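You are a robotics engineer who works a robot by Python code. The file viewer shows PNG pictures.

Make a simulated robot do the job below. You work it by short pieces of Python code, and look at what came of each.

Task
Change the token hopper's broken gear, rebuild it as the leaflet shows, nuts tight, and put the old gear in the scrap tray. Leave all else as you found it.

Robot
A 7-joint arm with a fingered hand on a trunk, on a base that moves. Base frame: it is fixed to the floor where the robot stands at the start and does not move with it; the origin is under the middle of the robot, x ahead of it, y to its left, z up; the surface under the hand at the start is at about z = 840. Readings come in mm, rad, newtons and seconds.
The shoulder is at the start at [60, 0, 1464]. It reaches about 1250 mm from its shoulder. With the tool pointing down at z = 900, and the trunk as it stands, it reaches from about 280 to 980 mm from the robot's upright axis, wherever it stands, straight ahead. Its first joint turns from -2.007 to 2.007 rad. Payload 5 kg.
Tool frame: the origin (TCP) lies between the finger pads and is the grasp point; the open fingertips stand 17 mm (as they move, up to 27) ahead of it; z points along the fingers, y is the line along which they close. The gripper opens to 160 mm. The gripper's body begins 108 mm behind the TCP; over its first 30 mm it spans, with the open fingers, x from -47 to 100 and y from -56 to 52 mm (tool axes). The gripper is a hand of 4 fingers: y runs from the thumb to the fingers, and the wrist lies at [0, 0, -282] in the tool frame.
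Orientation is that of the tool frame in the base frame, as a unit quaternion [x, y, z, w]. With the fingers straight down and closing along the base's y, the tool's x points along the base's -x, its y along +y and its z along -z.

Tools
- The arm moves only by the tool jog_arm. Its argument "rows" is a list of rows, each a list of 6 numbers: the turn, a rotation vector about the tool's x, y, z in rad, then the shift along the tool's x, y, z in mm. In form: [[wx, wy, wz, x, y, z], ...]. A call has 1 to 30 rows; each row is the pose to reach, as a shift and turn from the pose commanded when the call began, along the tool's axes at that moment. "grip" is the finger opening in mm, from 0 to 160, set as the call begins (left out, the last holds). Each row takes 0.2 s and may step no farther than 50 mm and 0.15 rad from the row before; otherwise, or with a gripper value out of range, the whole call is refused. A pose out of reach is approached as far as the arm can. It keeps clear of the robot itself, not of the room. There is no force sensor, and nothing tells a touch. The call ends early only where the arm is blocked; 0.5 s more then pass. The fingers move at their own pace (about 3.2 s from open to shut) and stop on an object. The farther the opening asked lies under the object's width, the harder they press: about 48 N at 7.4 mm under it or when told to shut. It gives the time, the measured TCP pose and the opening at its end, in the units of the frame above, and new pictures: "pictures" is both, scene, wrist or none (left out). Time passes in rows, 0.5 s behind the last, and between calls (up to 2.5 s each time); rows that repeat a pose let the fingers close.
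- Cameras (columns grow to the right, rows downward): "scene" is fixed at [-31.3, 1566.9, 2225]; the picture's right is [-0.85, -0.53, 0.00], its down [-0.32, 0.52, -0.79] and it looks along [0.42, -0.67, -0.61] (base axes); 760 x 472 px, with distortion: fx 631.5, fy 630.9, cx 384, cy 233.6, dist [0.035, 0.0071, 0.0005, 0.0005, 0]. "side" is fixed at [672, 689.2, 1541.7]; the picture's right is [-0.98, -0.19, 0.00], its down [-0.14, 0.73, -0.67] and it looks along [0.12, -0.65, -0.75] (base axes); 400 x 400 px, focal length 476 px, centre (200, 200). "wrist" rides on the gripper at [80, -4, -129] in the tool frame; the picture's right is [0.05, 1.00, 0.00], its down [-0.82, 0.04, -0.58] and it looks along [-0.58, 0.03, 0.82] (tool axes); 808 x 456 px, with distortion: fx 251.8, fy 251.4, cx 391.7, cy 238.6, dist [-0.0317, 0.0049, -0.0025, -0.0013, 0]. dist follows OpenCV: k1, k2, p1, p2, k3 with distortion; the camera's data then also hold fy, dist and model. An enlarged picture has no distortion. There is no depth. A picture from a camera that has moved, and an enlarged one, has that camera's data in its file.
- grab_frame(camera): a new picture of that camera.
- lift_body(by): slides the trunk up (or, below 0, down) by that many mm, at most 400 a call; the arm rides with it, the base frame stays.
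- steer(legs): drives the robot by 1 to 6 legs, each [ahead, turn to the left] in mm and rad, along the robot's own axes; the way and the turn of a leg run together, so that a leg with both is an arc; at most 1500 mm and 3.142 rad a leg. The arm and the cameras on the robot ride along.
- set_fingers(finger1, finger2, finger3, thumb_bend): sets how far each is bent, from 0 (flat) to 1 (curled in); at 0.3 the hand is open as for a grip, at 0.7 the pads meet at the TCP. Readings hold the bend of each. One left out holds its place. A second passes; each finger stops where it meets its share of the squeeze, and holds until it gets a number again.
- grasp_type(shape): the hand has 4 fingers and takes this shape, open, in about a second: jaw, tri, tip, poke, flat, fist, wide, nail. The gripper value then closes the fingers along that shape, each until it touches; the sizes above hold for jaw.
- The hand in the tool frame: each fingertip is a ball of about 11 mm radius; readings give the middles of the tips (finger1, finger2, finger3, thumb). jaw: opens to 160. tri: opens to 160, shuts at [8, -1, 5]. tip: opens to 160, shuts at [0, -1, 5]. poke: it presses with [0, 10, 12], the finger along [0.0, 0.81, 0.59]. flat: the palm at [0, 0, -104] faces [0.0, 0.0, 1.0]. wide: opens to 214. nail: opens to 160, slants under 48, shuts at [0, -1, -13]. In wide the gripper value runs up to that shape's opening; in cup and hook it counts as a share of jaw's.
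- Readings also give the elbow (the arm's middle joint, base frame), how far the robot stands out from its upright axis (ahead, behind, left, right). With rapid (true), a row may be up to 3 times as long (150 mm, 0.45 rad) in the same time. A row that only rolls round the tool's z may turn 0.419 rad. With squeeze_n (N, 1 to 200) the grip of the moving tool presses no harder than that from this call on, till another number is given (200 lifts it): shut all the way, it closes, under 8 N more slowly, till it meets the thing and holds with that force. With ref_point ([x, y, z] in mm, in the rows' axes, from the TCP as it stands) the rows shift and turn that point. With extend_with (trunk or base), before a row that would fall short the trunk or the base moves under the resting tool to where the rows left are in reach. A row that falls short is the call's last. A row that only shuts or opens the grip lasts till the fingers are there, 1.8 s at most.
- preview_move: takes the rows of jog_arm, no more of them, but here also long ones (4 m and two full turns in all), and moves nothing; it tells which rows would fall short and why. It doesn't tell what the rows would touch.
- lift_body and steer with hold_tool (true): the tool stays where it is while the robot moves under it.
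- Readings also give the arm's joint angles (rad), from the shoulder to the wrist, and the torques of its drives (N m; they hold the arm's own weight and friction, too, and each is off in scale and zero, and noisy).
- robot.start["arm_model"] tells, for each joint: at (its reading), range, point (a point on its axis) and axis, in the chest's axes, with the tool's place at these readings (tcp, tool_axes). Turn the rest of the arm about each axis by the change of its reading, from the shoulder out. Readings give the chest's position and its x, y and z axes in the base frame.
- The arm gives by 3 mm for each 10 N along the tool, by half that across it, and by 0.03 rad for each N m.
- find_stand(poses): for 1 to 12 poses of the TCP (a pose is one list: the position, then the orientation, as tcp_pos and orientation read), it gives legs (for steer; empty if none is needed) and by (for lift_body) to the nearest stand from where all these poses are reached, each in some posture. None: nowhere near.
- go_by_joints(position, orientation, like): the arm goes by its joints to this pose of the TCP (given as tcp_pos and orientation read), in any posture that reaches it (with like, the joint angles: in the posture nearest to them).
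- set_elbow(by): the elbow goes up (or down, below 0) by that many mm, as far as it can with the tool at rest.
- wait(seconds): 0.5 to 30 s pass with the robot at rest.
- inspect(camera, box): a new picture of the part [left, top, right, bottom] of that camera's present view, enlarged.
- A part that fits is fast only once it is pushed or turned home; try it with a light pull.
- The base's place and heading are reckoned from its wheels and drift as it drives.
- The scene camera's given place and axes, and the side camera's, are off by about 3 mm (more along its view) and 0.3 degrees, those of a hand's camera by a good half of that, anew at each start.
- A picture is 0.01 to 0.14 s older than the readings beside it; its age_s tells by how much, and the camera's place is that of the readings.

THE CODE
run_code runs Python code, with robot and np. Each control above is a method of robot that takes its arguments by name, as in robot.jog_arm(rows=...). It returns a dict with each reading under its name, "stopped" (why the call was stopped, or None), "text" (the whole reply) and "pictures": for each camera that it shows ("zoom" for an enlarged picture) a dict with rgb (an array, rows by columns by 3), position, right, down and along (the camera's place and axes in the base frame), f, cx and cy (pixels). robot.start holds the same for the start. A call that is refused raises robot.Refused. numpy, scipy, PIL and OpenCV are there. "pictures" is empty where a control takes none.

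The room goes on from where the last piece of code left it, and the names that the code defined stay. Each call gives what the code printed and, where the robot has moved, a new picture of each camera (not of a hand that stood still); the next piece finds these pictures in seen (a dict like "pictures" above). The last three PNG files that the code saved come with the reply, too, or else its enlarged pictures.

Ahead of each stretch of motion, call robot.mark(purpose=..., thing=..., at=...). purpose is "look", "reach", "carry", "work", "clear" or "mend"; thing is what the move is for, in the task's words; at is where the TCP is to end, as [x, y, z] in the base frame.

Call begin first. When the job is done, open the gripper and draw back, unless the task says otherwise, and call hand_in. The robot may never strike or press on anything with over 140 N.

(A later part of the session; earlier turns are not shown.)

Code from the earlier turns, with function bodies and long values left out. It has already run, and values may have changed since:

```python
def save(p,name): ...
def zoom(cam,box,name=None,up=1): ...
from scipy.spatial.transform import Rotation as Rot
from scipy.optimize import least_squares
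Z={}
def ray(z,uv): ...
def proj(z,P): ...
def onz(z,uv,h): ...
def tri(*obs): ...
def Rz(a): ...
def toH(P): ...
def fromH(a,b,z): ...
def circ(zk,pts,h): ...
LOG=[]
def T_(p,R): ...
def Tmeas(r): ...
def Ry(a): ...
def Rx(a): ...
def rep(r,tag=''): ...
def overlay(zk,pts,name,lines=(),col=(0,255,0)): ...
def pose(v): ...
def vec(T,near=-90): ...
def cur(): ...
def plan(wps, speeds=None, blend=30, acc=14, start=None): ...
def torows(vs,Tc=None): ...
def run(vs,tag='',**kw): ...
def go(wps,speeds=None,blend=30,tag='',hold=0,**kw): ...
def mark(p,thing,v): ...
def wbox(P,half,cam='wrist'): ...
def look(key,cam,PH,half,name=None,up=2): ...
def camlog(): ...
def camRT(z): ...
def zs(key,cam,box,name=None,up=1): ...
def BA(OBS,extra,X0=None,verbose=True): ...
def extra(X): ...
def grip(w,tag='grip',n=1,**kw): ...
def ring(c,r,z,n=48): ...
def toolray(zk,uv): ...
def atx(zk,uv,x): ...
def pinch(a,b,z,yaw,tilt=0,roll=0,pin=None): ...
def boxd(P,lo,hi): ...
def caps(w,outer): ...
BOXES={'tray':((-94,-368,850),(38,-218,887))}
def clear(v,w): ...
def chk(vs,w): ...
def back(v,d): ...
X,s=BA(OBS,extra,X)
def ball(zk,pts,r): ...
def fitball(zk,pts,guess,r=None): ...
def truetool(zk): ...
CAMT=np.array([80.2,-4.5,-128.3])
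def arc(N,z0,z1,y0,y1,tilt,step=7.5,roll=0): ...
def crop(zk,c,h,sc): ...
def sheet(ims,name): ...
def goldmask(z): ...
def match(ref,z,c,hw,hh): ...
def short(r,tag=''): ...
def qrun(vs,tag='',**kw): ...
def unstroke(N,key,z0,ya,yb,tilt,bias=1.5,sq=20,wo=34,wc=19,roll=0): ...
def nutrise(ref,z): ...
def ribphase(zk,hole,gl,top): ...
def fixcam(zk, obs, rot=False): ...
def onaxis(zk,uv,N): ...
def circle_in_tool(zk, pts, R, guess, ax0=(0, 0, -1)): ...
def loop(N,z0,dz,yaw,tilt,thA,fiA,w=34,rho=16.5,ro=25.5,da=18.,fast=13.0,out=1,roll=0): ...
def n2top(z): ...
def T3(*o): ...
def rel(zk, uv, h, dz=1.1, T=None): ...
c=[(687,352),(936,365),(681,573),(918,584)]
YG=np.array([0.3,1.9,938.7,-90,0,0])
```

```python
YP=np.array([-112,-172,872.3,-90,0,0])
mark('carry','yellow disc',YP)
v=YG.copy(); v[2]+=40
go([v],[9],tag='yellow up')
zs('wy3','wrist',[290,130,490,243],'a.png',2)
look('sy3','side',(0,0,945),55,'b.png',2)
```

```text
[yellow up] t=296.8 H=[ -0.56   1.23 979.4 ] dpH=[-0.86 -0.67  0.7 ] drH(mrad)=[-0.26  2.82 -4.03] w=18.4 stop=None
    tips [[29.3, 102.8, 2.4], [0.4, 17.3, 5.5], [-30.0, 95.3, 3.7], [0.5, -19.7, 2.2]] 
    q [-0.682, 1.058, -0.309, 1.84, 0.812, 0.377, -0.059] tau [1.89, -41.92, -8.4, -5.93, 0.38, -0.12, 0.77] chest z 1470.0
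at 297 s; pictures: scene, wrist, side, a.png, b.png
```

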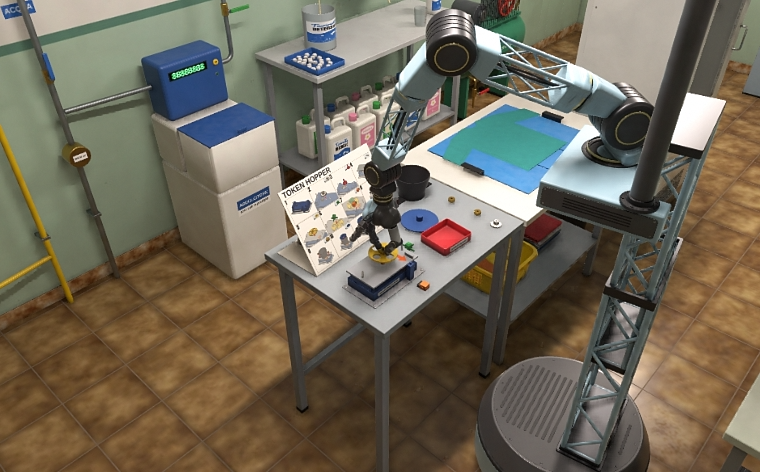

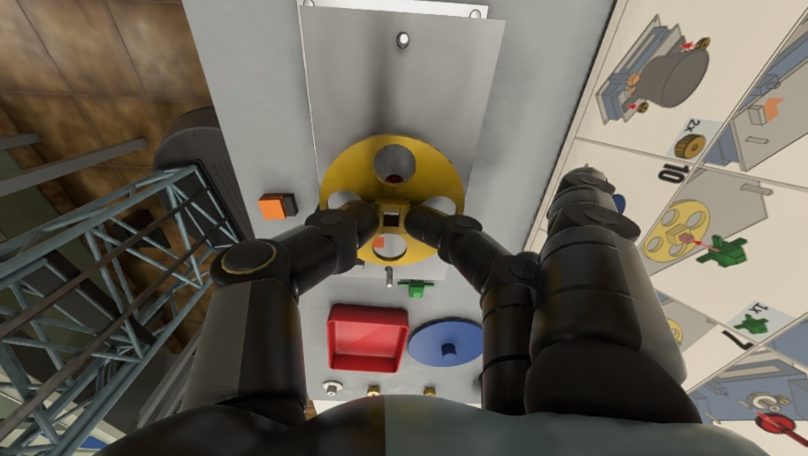

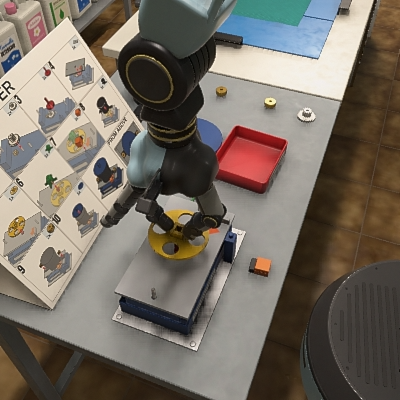

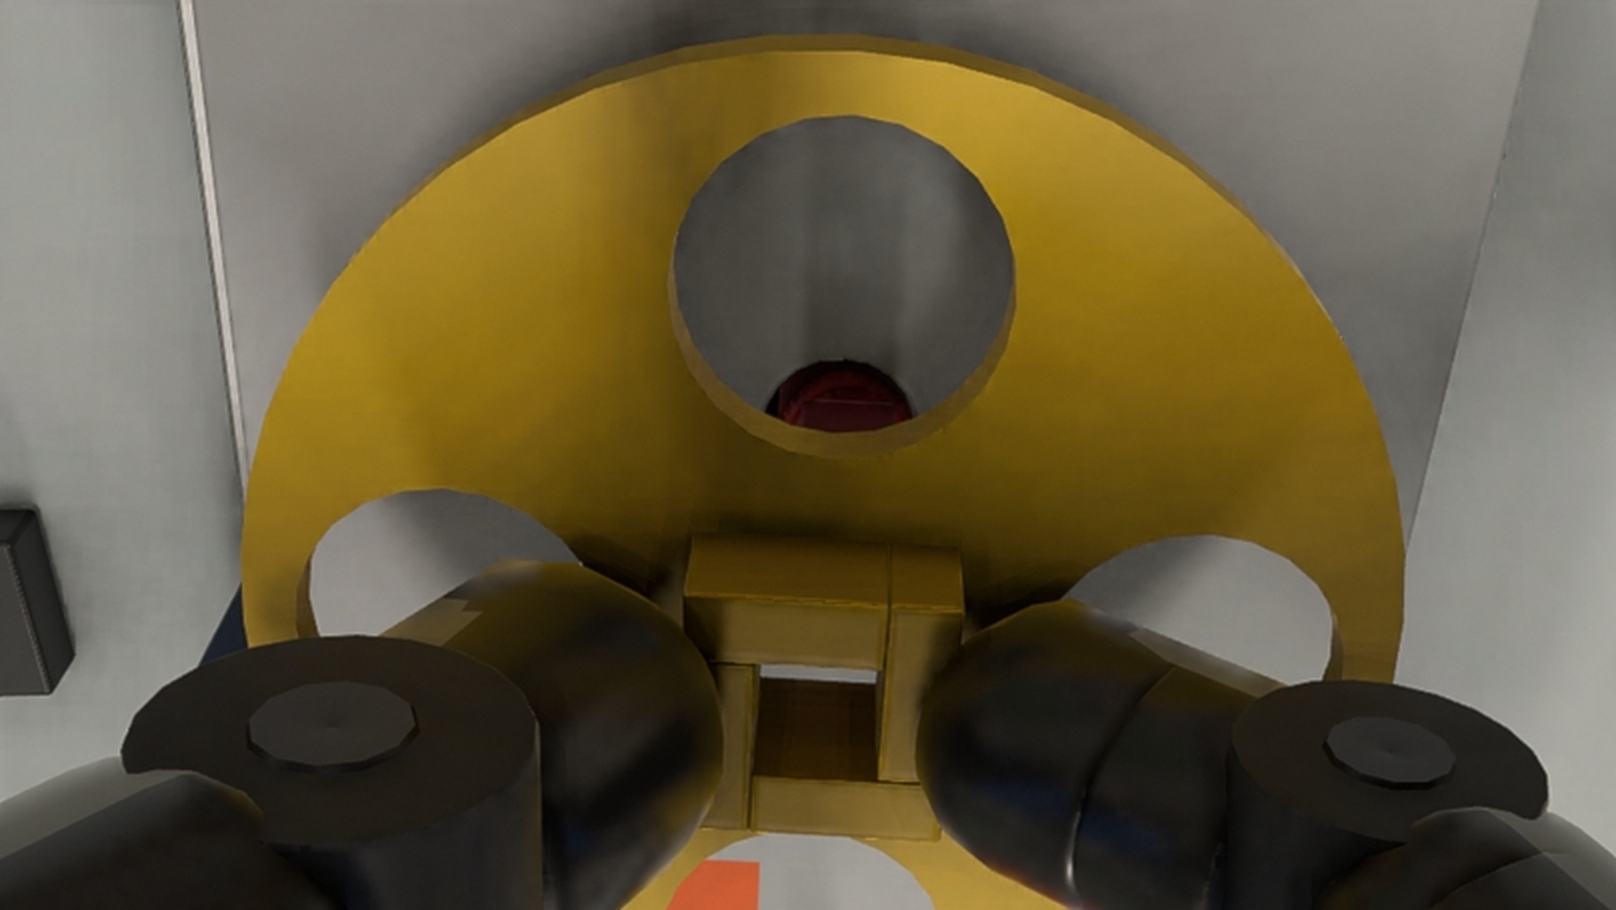

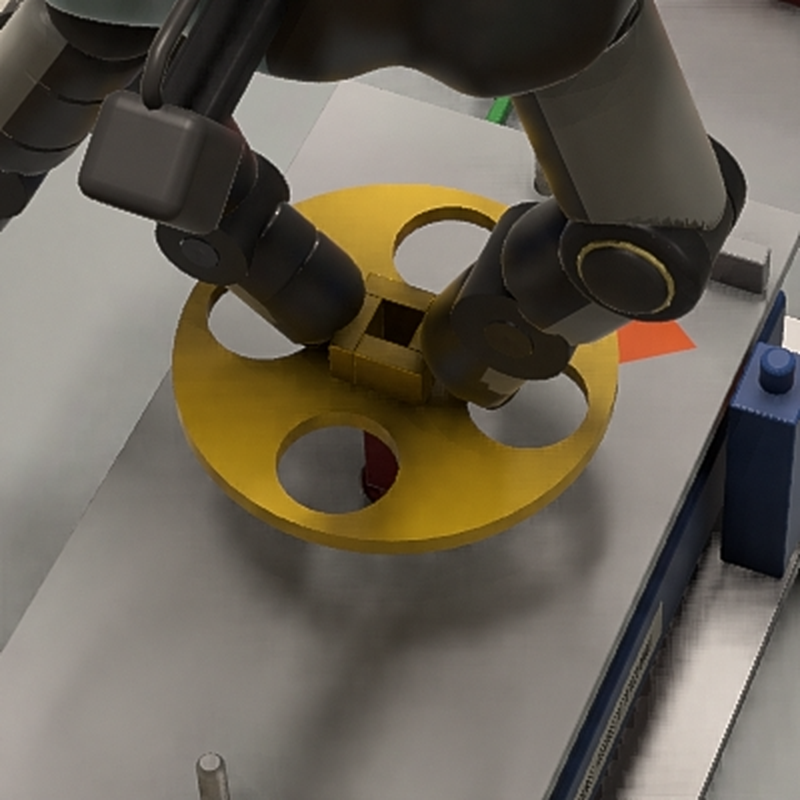

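```python
YP=np.array([-114,-169,872.4,-90,0,0])
mark('carry','yellow disc',YP)
vs=plan([(-114,-169,975,-90),YP+[0,0,10,0,0,0],YP],[40,30,6],blend=[35,5])
chk(vs,20)
run(vs,'yellow set')
zs('wy4','wrist',[290,130,490,243],'a.png',2)
look('sy4','side',(-114,-169,860),45,'b.png',2)
```

```text
11 rows; clearance bowl,deck,orange,rib,leaflet,table,boxes [1009.    21.1   33.2   32.4  105.8    4.4    7.2] [ 0 10  2  3  0 10 10]
[yellow set] t=299.5 H=[-113.96 -167.84  874.4 ] dpH=[0.04 1.16 2.  ] drH(mrad)=[ 1.01  4.36 -4.03] w=14.1 stop=None
    tips [[29.5, 123.9, -14.6], [-0.7, 16.8, 6.4], [-30.2, 125.5, -15.3], [0.0, -19.3, 3.7]] 
    q [-0.082, 1.206, 0.175, 2.15, 0.672, -0.26, -0.323] tau [1.73, -37.6, 0.54, 1.51, 0.38, -0.26, 0.8] chest z 1470.0
at 299 s; pictures: scene, wrist, side, a.png, b.png
```

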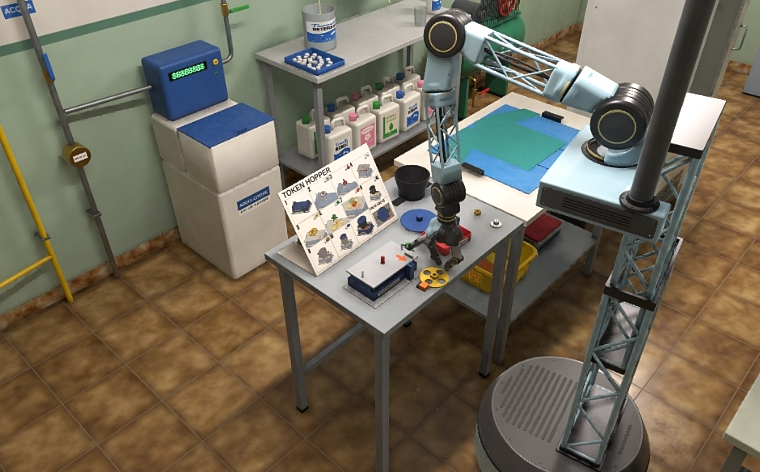

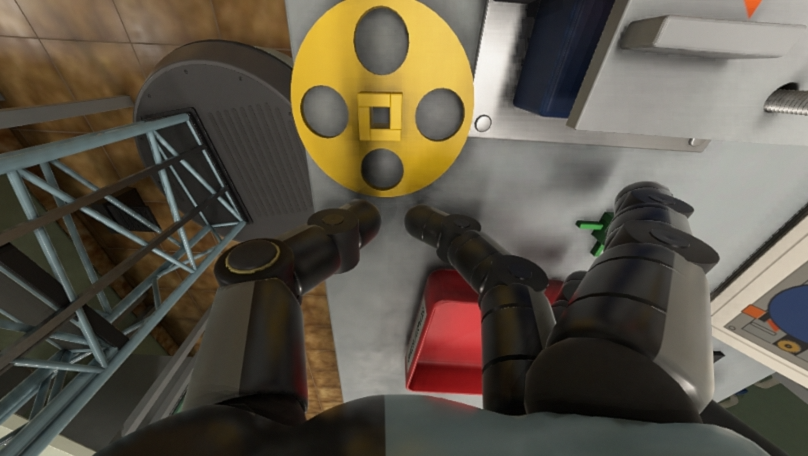

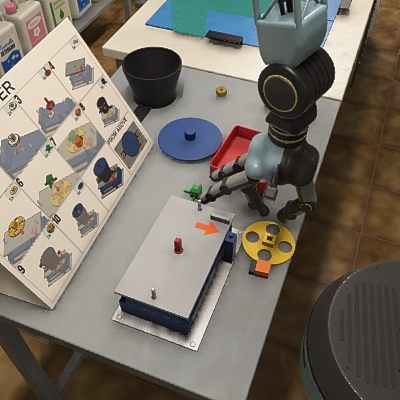

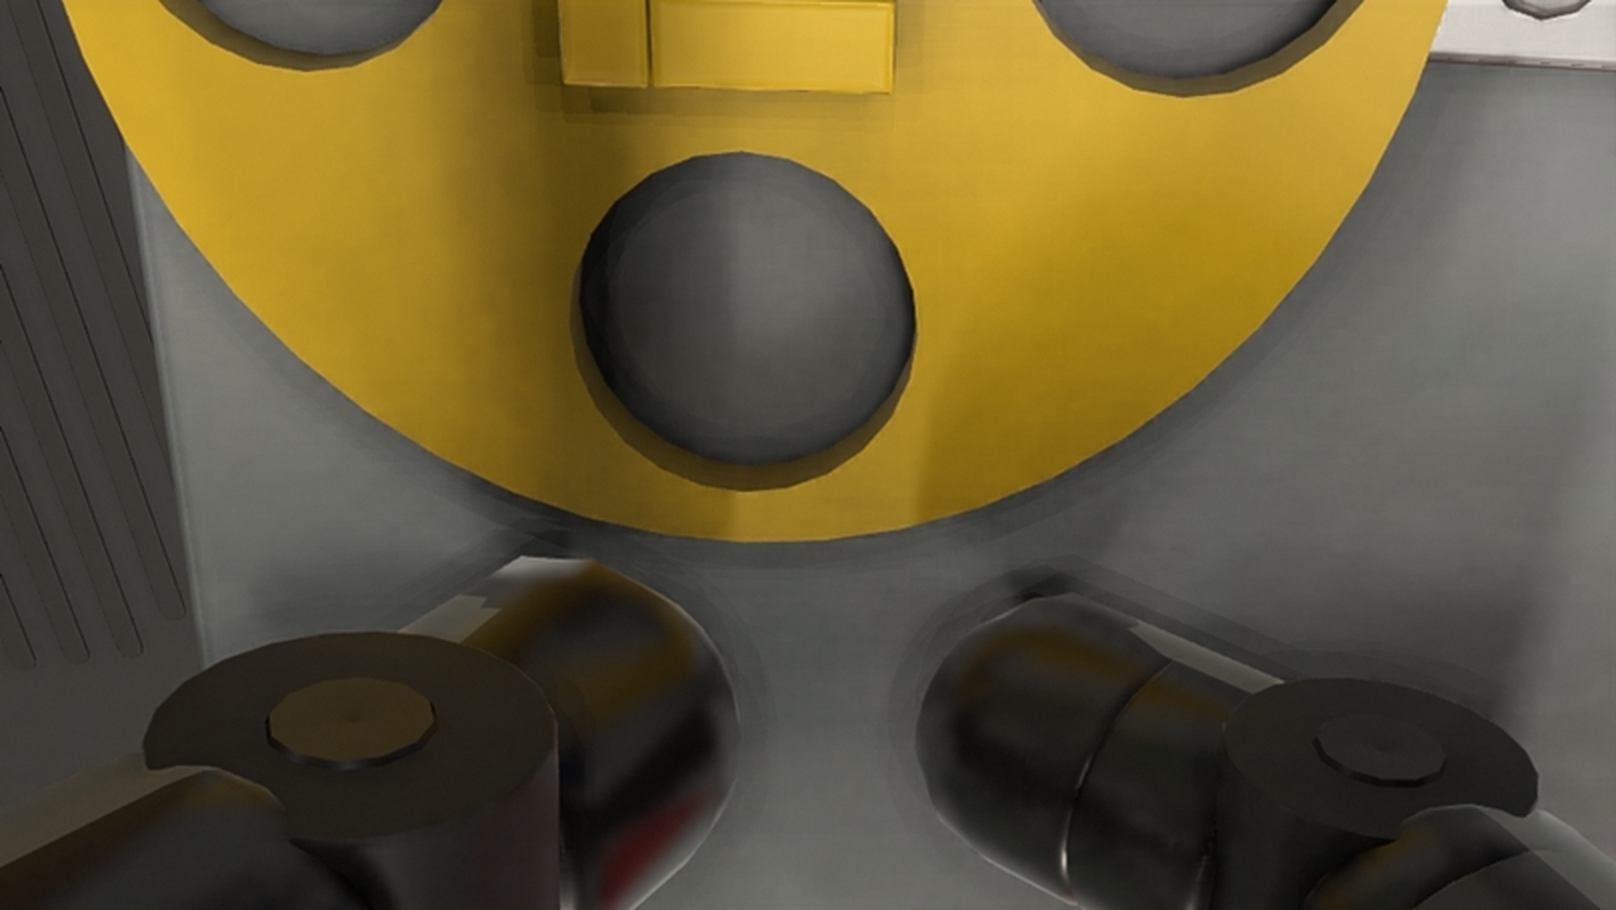

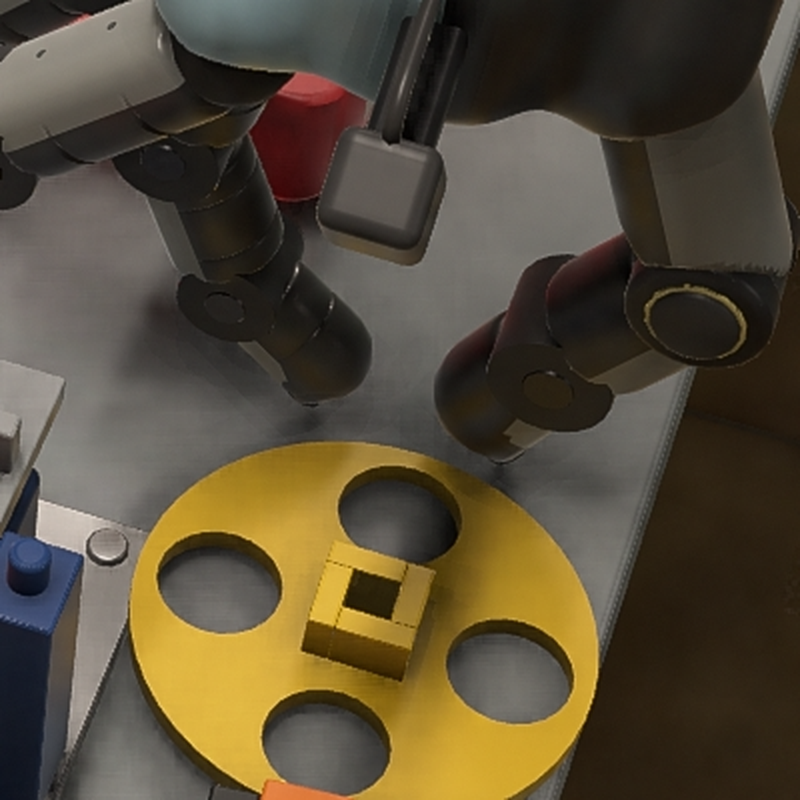

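```python
zs('wy5','wrist',[230,0,590,203],'a.png',2)
look('sy5','side',(-110,-100,860),50,'b.png',2)
look('cy5','scene',(-80,-130,860),45,'c.png',2)
print(robot.grab_frame(camera='wrist')['text'][:1500])
```

```text
taken
at 299 s; pictures: a.png, b.png, c.png
```

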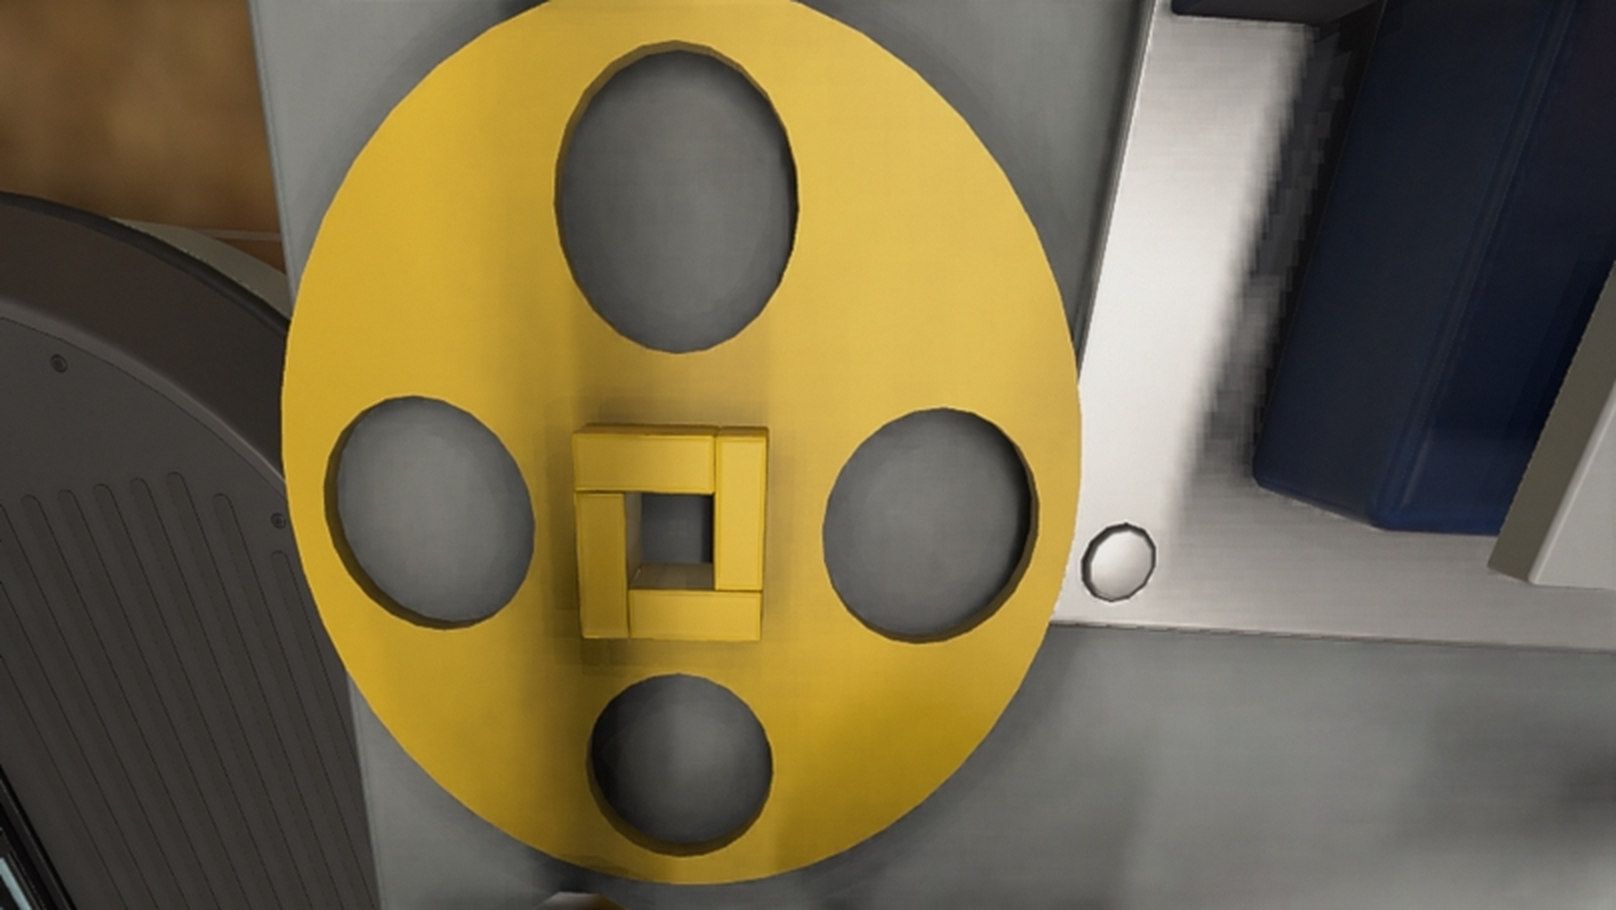

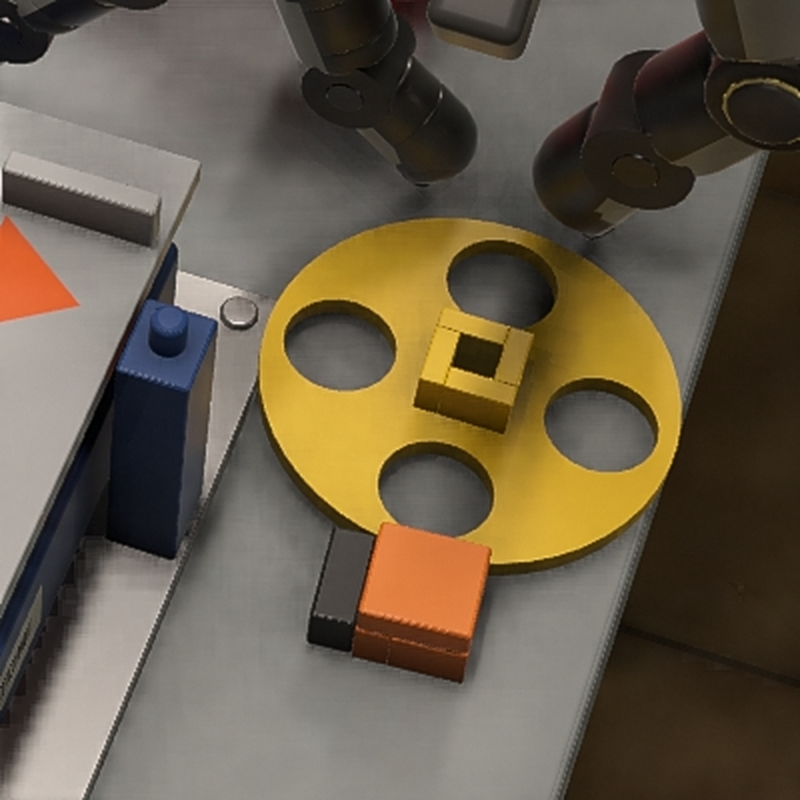

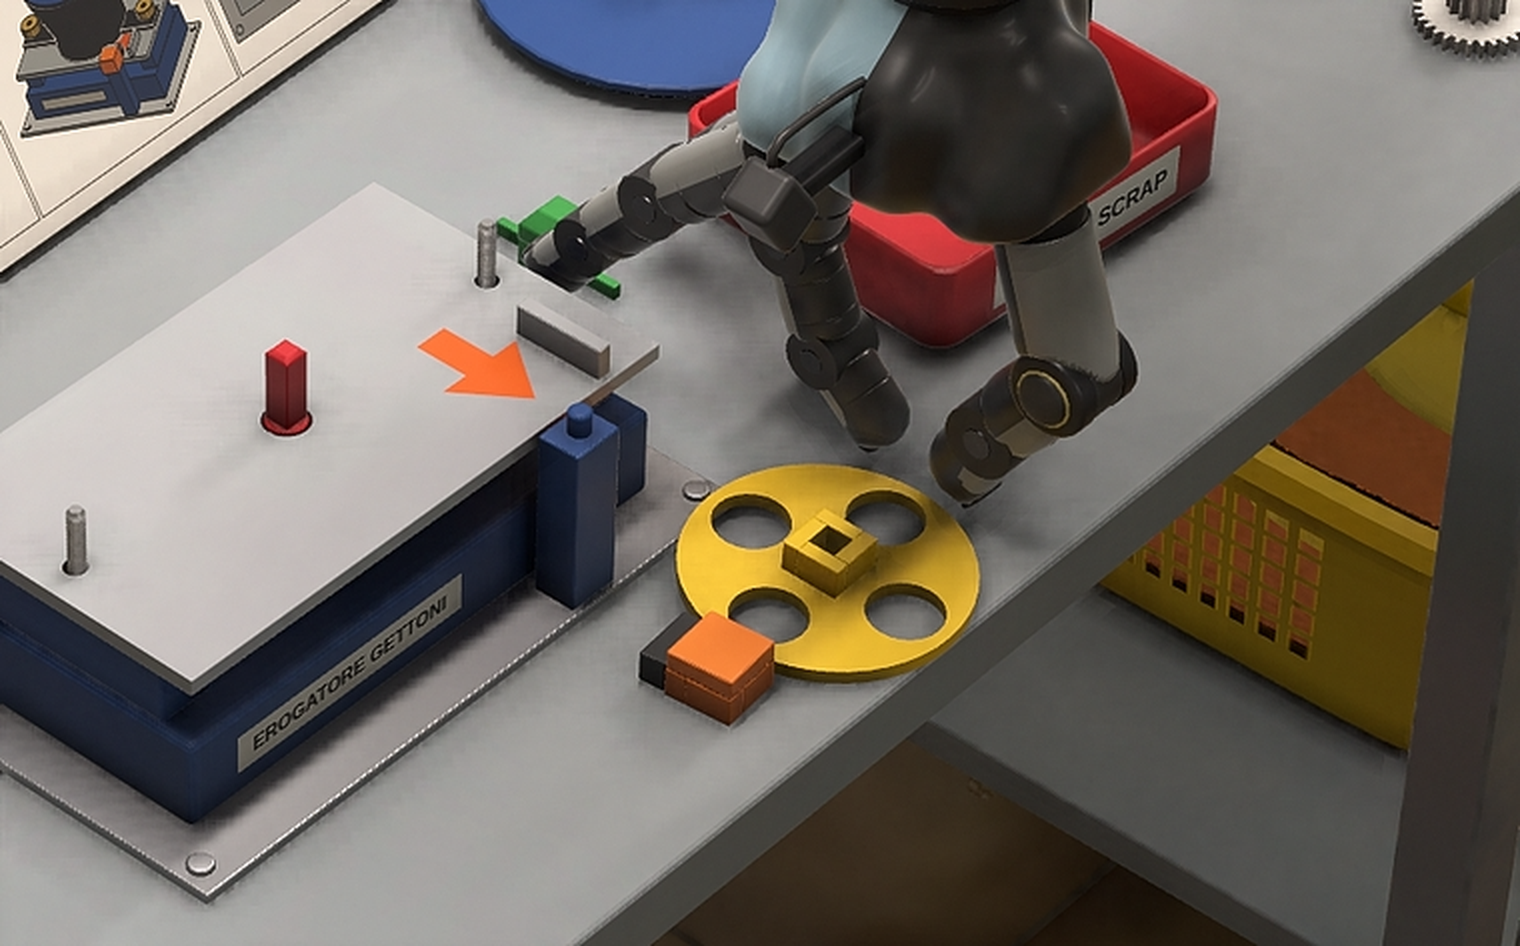

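```python
print(fixcam('wy5',[('scrC',(1119,562))]))
# hub top corners: [-a,+b],[+a,+b],[-a,-b],[+a,-b]
W=[(573,433),(769,435),(581,638),(761,640)]
Sd=[(509,405),(417,378),(534,333),(444,310)]
Cn=[(835,572),(783,540),(877,541),(826,509)]
for w,s,c in zip(W,Sd,Cn): print(T3(('wy5',w),('sy5',s),('cy5',c)),T3(('wy5',w),('sy5',s)))
# hole centres (top rim)
Wh=[(676,197),(430,513),(930,525),(680,765)]; Sh=[(436,489),(601,425),(340,345),(502,285)]; Ch=[(768,616),(905,612),(752,521),(885,518)]
for w,s,c in zip(Wh,Sh,Ch): print('hole',T3(('wy5',w),('sy5',s),('cy5',c)))
print('hub base',T3(('sy5',(504,431)),('cy5',(835,597))),T3(('sy5',(414,405)),('cy5',(783,564))))
for s,c in zip([(473,638),(358,611),(492,549),(382,523)],[(732,678),(666,650),(775,641),(711,611)]): print('orange',T3(('sy5',s),('cy5',c)))
print('shaft',T3(('cy5',(286,350)),('sy5',(0,0))) if 0 else onaxis('cy5',(286,350),(1.8,.9)),onaxis('cy5',(287,419),(1.8,.9)))
```

```text
(array([ 0.1 ,  1.01, -0.2 ,  0.34, -0.01,  0.11]), np.float64(0.26082425422157485))
(array([-133.5, -101.1,  868.8]), np.float64(0.3)) (array([-133.6, -101.4,  868.3]), np.float64(0.1))
(array([-112.8, -100.4,  869.8]), np.float64(0.4)) (array([-112.8, -100.5,  869. ]), np.float64(0.0))
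(array([-133.3, -122.3,  868. ]), np.float64(0.4)) (array([-133.3, -122.4,  868.3]), np.float64(0.0))
(array([-112.6, -121.5,  868.7]), np.float64(0.5)) (array([-112.5, -121.7,  867.7]), np.float64(0.4))
hole (array([-123.8,  -80.7,  858.6]), np.float64(0.3))
hole (array([-152.7, -111.9,  856.9]), np.float64(0.3))
hole (array([ -93. , -109.6,  860.3]), np.float64(0.4))
hole (array([-121.8, -140.7,  858.4]), np.float64(0.3))
hub base (array([-133.5, -101.5,  858.4]), np.float64(0.0)) (array([-113.3, -100.2,  860.3]), np.float64(0.5))
orange (array([-143.1,  -38.6,  872.5]), np.float64(0.5))
orange (array([-118.6,  -37.5,  869.9]), np.float64(0.2))
orange (array([-140.5,  -62.7,  870. ]), np.float64(0.3))
orange (array([-116.8,  -61.1,  869.1]), np.float64(0.1))
shaft [  2.03   1.11 944.1 ] [  1.86   0.95 916.79]
at 299 s; pictures: none, as the robot has not moved
```

```python
def hubfit(zk,pts,side=20.7):
    D=np.array([toolray(zk,p)[1] for p in pts]); 
    sq=np.array([[1,-1],[1,1],[-1,-1],[-1,1]])*side/2
    def res(x):
        R=Rot.from_rotvec(x[3:]).as_matrix(); P=x[:3]+np.c_[sq[:len(pts)],np.zeros(len(pts))]@R.T-CAMT
        return np.r_[np.cross(P,D/np.linalg.norm(D,axis=1)[:,None]).ravel(),x[3:5]*3]
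    s=least_squares(res,np.r_[0,0,5,0,0,0.]); return np.round(s.x[:3],2),np.round(np.degrees(s.x[3:]),1),np.abs(s.fun).max().round(2)
print(hubfit('wy1',[(687,352),(936,365),(681,573),(918,584)]))
print(hubfit('wy3',[(685,596),(964,611),(680,827),(941,840)]))
rim=[(243,580),(262,440),(330,295),(450,165),(600,85),(820,50),(1000,75),(1150,145),(1280,260),(1370,400),(1404,560)]
print(circle_in_tool('wy3',rim,46.65,(0,0,17)))
print(CAMT)
print(robot.start['text'][:3000] if 'text' in robot.start else robot.start.keys())
for l in LOG:
    if any(k in l['tag'] for k in ('pinch','grip','green','orange')): print(l['tag'],l['r']['gripper_width'],l['r']['fingertips'][1],l['r']['fingertips'][3], np.round(toH(l['Tm'][:3,3]),1))
```

```text
(array([ 1.17, -1.14, 31.4 ]), array([-0.2, -0.1,  0.1]), np.float64(0.09))
(array([ 1.1 , -0.5 ,  4.59]), array([-0.6,  0.8,  0.1]), np.float64(0.06))
(array([ 0.69, -0.37, 15.09]), array([ 0.05, -0.04, -1.  ]), np.float64(0.1548465246899582))
[  80.2   -4.5 -128.3]
time_s: 0.0
tcp_pos: [557.7, -240.6, 1086.1]
orientation: [-0.001, 1.0, 0.001, 0.0]
gripper_width: 160.0
shape: jaw
bend: [0.3, 0.3, 0.3, 0.3]
fingertips: [[29.7, 90.5, 6.7], [0.1, 90.2, 6.8], [-30.5, 90.6, 7.0], [-0.3, -92.1, 3.6]]
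joint angles: [0.525, 0.768, 0.089, 2.08, -0.208, 0.302, -1.834]
joint torques: [1.46, -36.2, -1.64, -6.32, 0.49, -0.09, 0.76]
elbow: [386.9, -183.2, 1795.4]
trunk travel left (down, up): [-819.0, 171.0]
robot x, y, heading: [1.1, 2.2, 0.0]
stands out: [618.0, 310.0, 350.0, 350.0]
chest position: [0.7, -0.9, 1464.0]
chest axes: [[1.0, 0.0, -0.0001], [0.0, 1.0, 0.0], [0.0001, 0.0, 1.0]]
grip 21.1 [-0.3, 18.8, 4.6] [-0.3, -21.5, 2.8] [   3.1   -1.4 1028.8]
pinch 21.7 [0.6, 20.3, 5.5] [0.0, -21.8, 3.5] [  1.9  94.9 941.5]
pinch 24.9 [-0.3, 19.9, 5.0] [-0.1, -21.2, 2.1] [  1.3 -93.2 942. ]
grip bowl 127.9 [0.2, 76.5, 5.9] [-0.6, -77.4, 5.5] [   1.7    2.1 1001.9]
pre orange 37.8 [-0.5, 29.2, 6.4] [0.1, -31.9, 3.8] [-67.8 -55.5 963. ]
at orange 34.1 [0.7, 26.8, 6.2] [-0.1, -30.6, 4.7] [-68.1 -52.7 932. ]
pinch orange 21.1 [0.1, 20.6, 4.5] [1.0, -19.8, 3.5] [-68.4 -53.1 934.3]
pull orange 21.0 [0.1, 20.6, 4.5] [1.0, -19.8, 3.5] [-67.7 -54.1 954.2]
orange down 21.0 [0.1, 20.6, 4.5] [1.0, -19.8, 3.5] [-125.   -54.1  869.9]
pre green 33.1 [0.2, 27.2, 6.7] [0.2, -28.5, 4.1] [  2.1   1.4 983.7]
at green 28.3 [0.4, 23.5, 5.6] [-0.3, -27.3, 4.7] [  2.2   0.8 956.3]
pinch green 20.5 [0.5, 11.3, 0.6] [0.2, -24.8, 5.6] [  2.4   0.9 956.2]
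pinch green 17.6 [-0.9, 14.6, 4.8] [-0.5, -20.7, 3.1] [  2.6   1.5 957. ]
green up 17.6 [-0.9, 14.6, 4.8] [-0.5, -20.7, 3.1] [  1.5   0.3 980.6]
green down 17.6 [0.5, 15.6, 5.6] [-0.5, -20.7, 3.1] [  43.  -173.6  874.4]
yellow pinch 18.5 [0.4, 17.3, 5.5] [0.5, -19.7, 2.2] [  1.3   1.6 938.7]
at 299 s; pictures: none, as the robot has not moved
```

```python
print('tray near corner rim (scene)',toH(onz('cy5',(935,278),886)),toH(onz('cy5',(935,346),851)),'far-right',toH(onz('cy5',(1216,98),886)),'left',toH(onz('cy5',(689,118),886)))
zs('wt1','wrist',[330,220,650,400],None,2)
tr=[fromH(a,b,886) for a,b in [(-94,-218),(38,-218),(38,-368),(-94,-368),(-94,-218)]]
overlay('wt1',[],'a.png',lines=[tr,ring((-114,-169),46.7,886)])
overlay('cy5',[],'b.png',lines=[tr,ring((-114,-169),46.7,886)])
overlay('wy1f',[],'c.png',lines=[tr,ring((-114,-169),46.7,886)])
```

```text
tray near corner rim (scene) [ -79.15 -217.58  886.  ] [ -75.56 -225.34  851.  ] far-right [ -88.98 -355.35  886.  ] left [  33.05 -228.86  886.  ]
at 299 s; pictures: a.png, b.png, c.png
```

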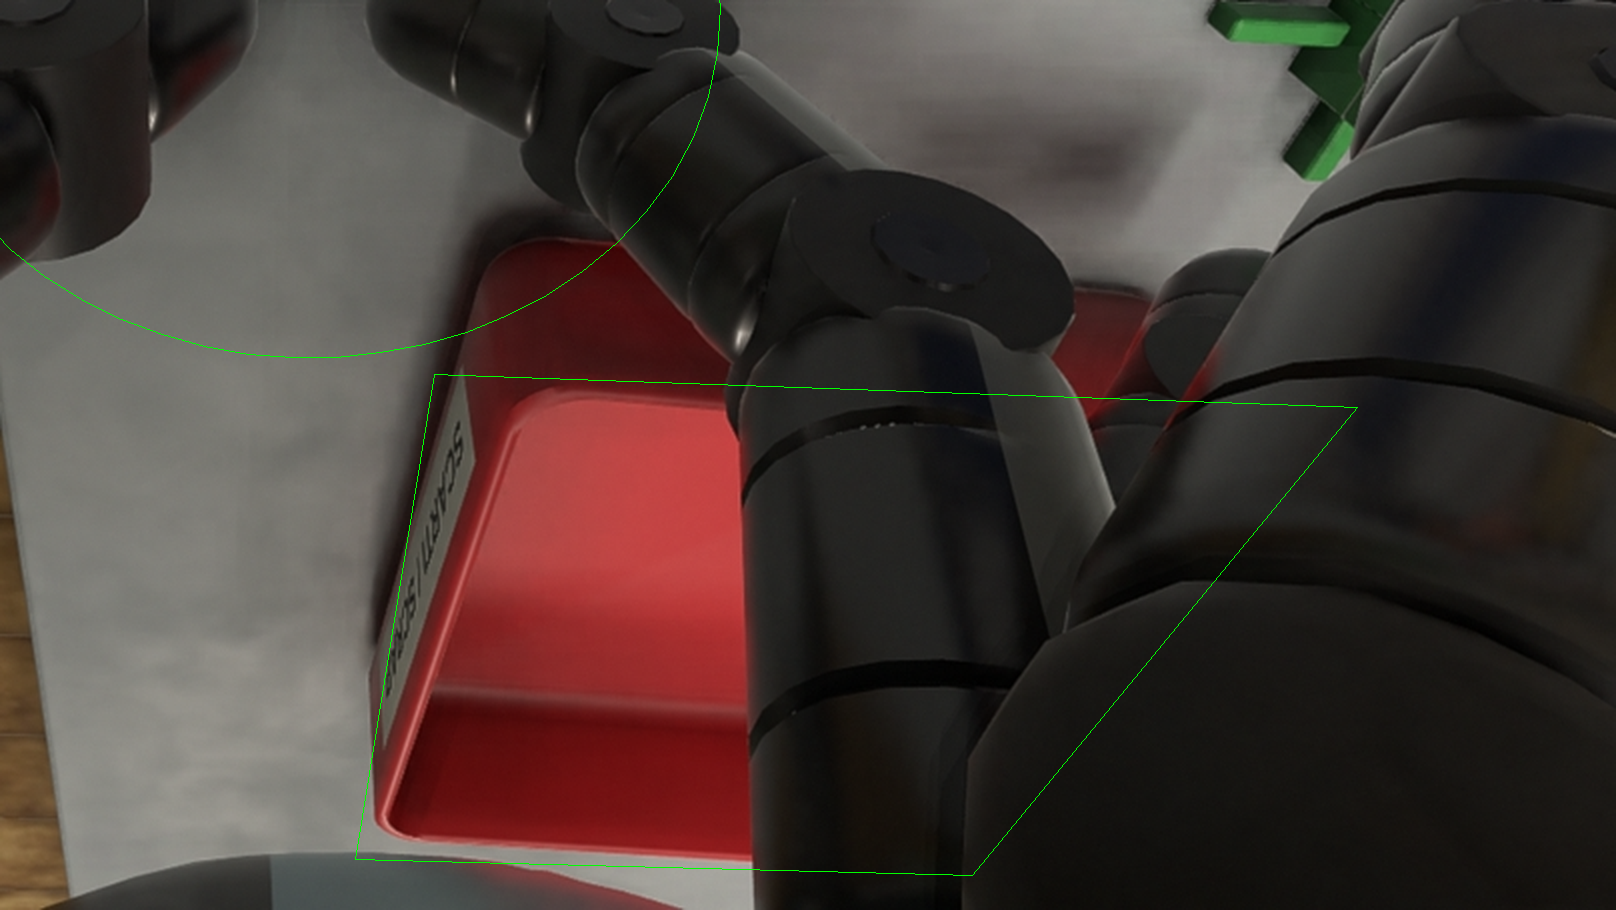

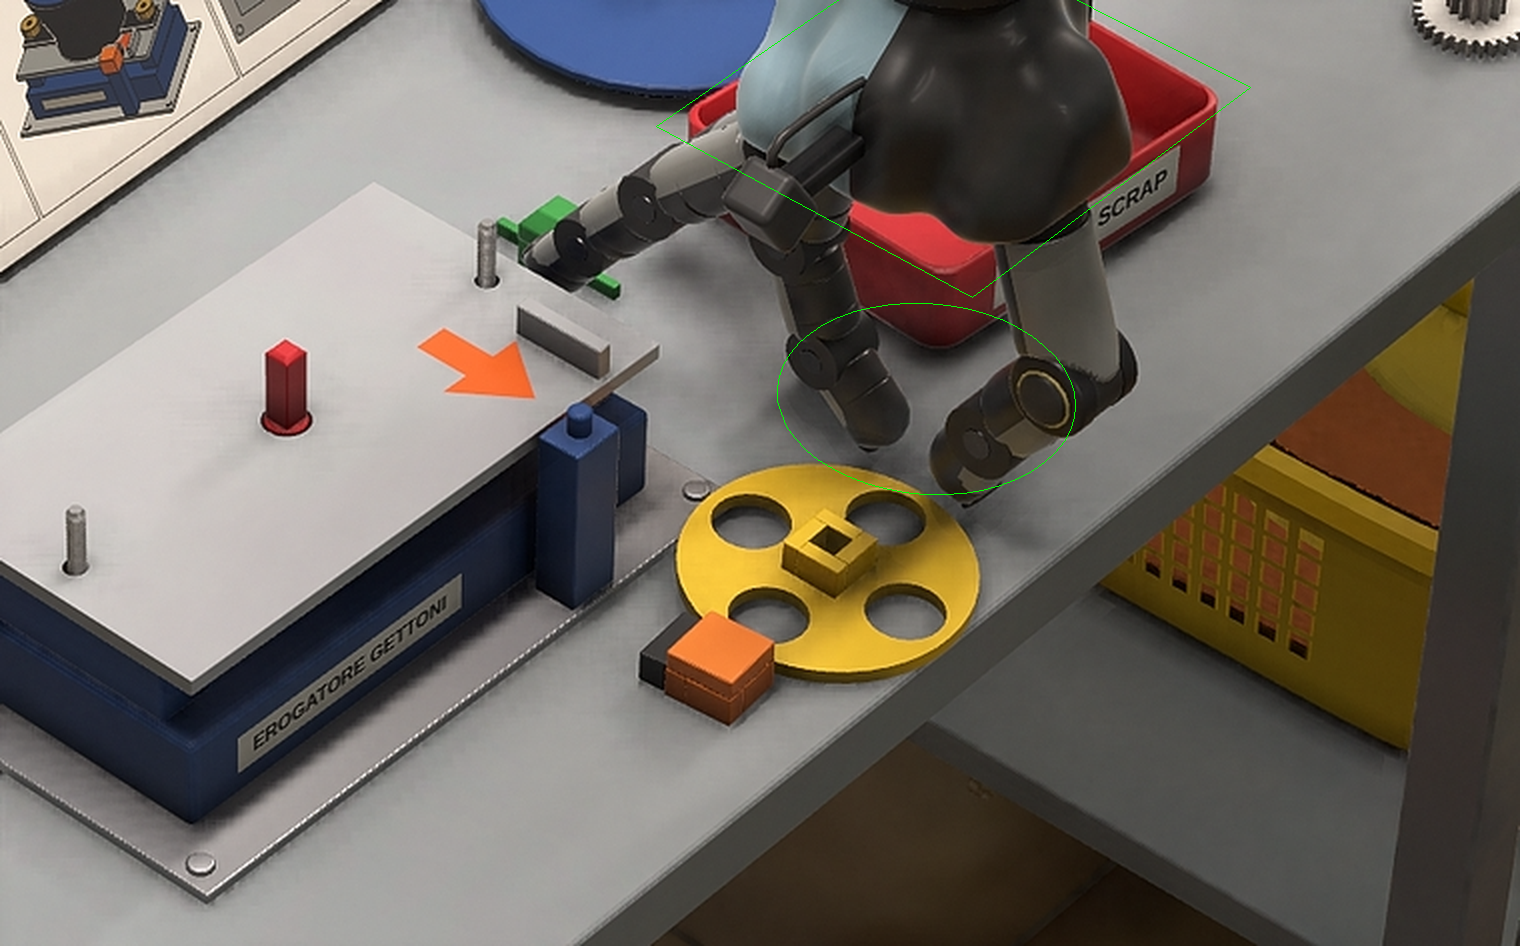

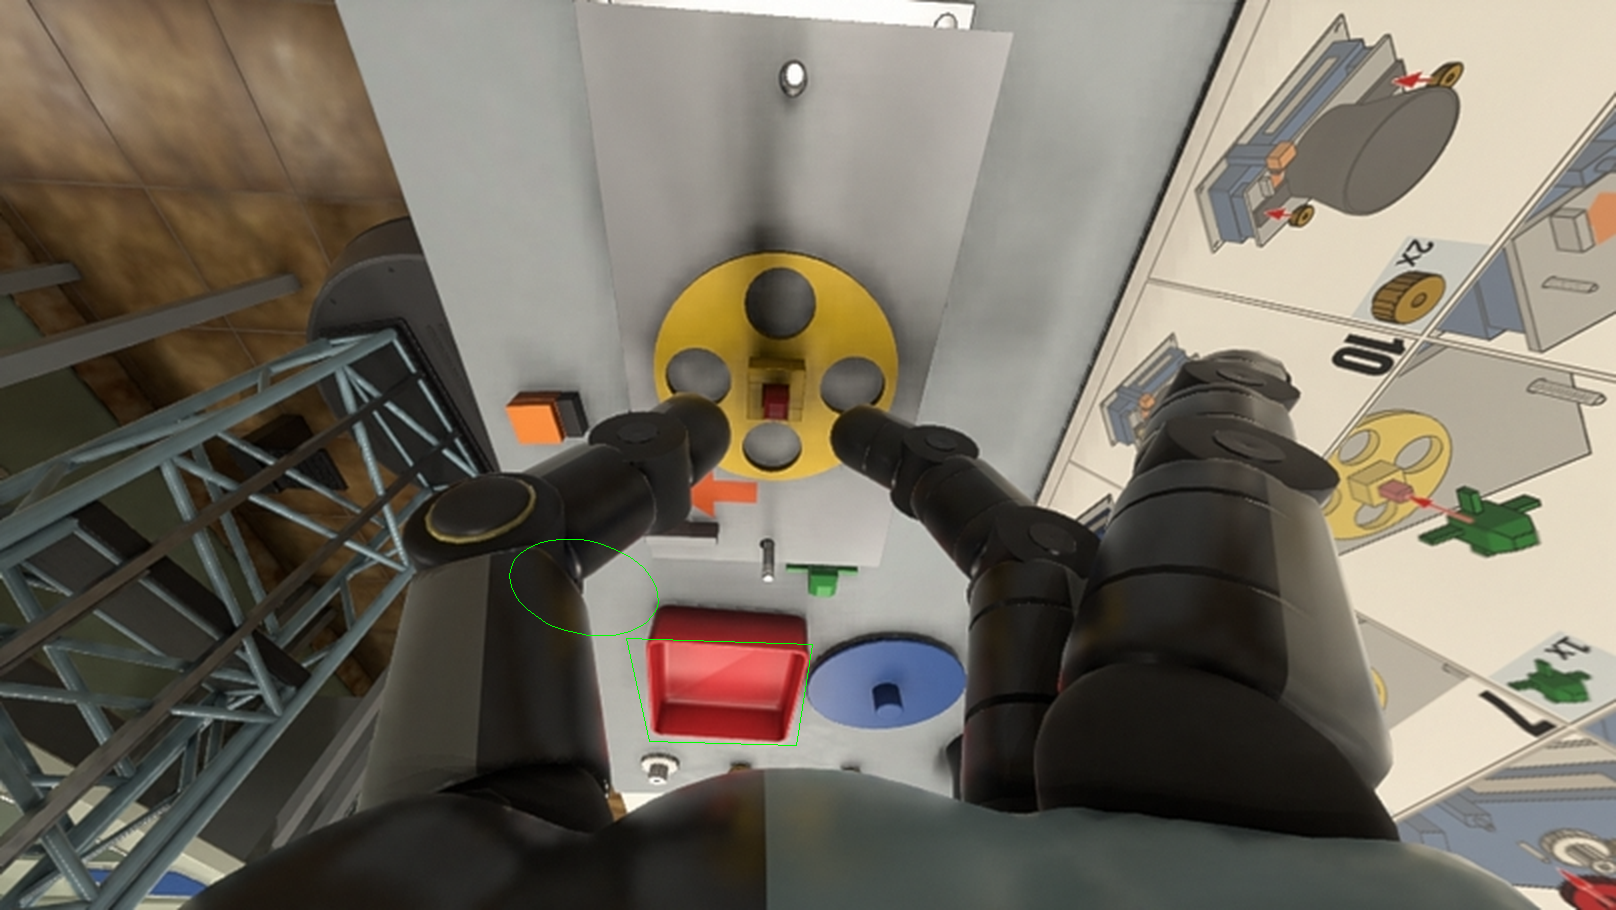

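```python
BOXES['tray']=((-92,-368,850),(38,-217,886))
DG=np.array([0.6,1.2,917.5,-90,0,0])
mark('reach','deck plate',DG)
vs=plan([(-114,-169,985,-90),(0.6,1.2,975,-90)],[35,45],blend=40)
chk(vs,14)
run(vs,'over deck')
r=robot.grasp_type(shape='jaw'); rep(r,'jaw')
zs('wd1','wrist',[0,0,808,456],'a.png',2)
zs('wd1c','wrist',[290,110,490,223],'b.png',2)
```

```text
10 rows; clearance bowl,deck,orange,rib,leaflet,table,boxes [1009.    21.4   34.    35.9   98.6   15.     6.6] [0 0 6 5 9 0 0]
[over deck] t=301.9 H=[ -1.65   1.63 977.4 ] dpH=[-2.25  0.43  2.4 ] drH(mrad)=[ 1.01  4.36 -4.03] w=14.1 stop=None
    tips [[29.5, 123.9, -14.6], [-0.7, 16.8, 6.4], [-30.2, 125.5, -15.3], [0.0, -19.3, 3.7]] 
    q [-0.651, 1.051, -0.265, 1.841, 0.724, 0.354, 0.01] tau [1.66, -42.28, -7.4, -5.98, 0.54, -0.17, 0.71] chest z 1470.2
[jaw] t=302.8 H=[ -1.55   1.65 977.2 ] dpH=[-2.15  0.45  2.2 ] drH(mrad)=[ 1.01  4.36 -4.03] w=159.3 stop=None
    tips [[30.0, 92.1, 5.8], [-0.4, 85.2, 7.6], [-30.3, 91.6, 6.5], [0.1, -89.4, 6.5]] 
    q [-0.649, 1.049, -0.262, 1.841, 0.724, 0.351, 0.009] tau [1.47, -42.12, -7.17, -5.76, 0.44, -0.1, 0.75] chest z 1470.2
at 303 s; pictures: scene, wrist, side, a.png, b.png
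```

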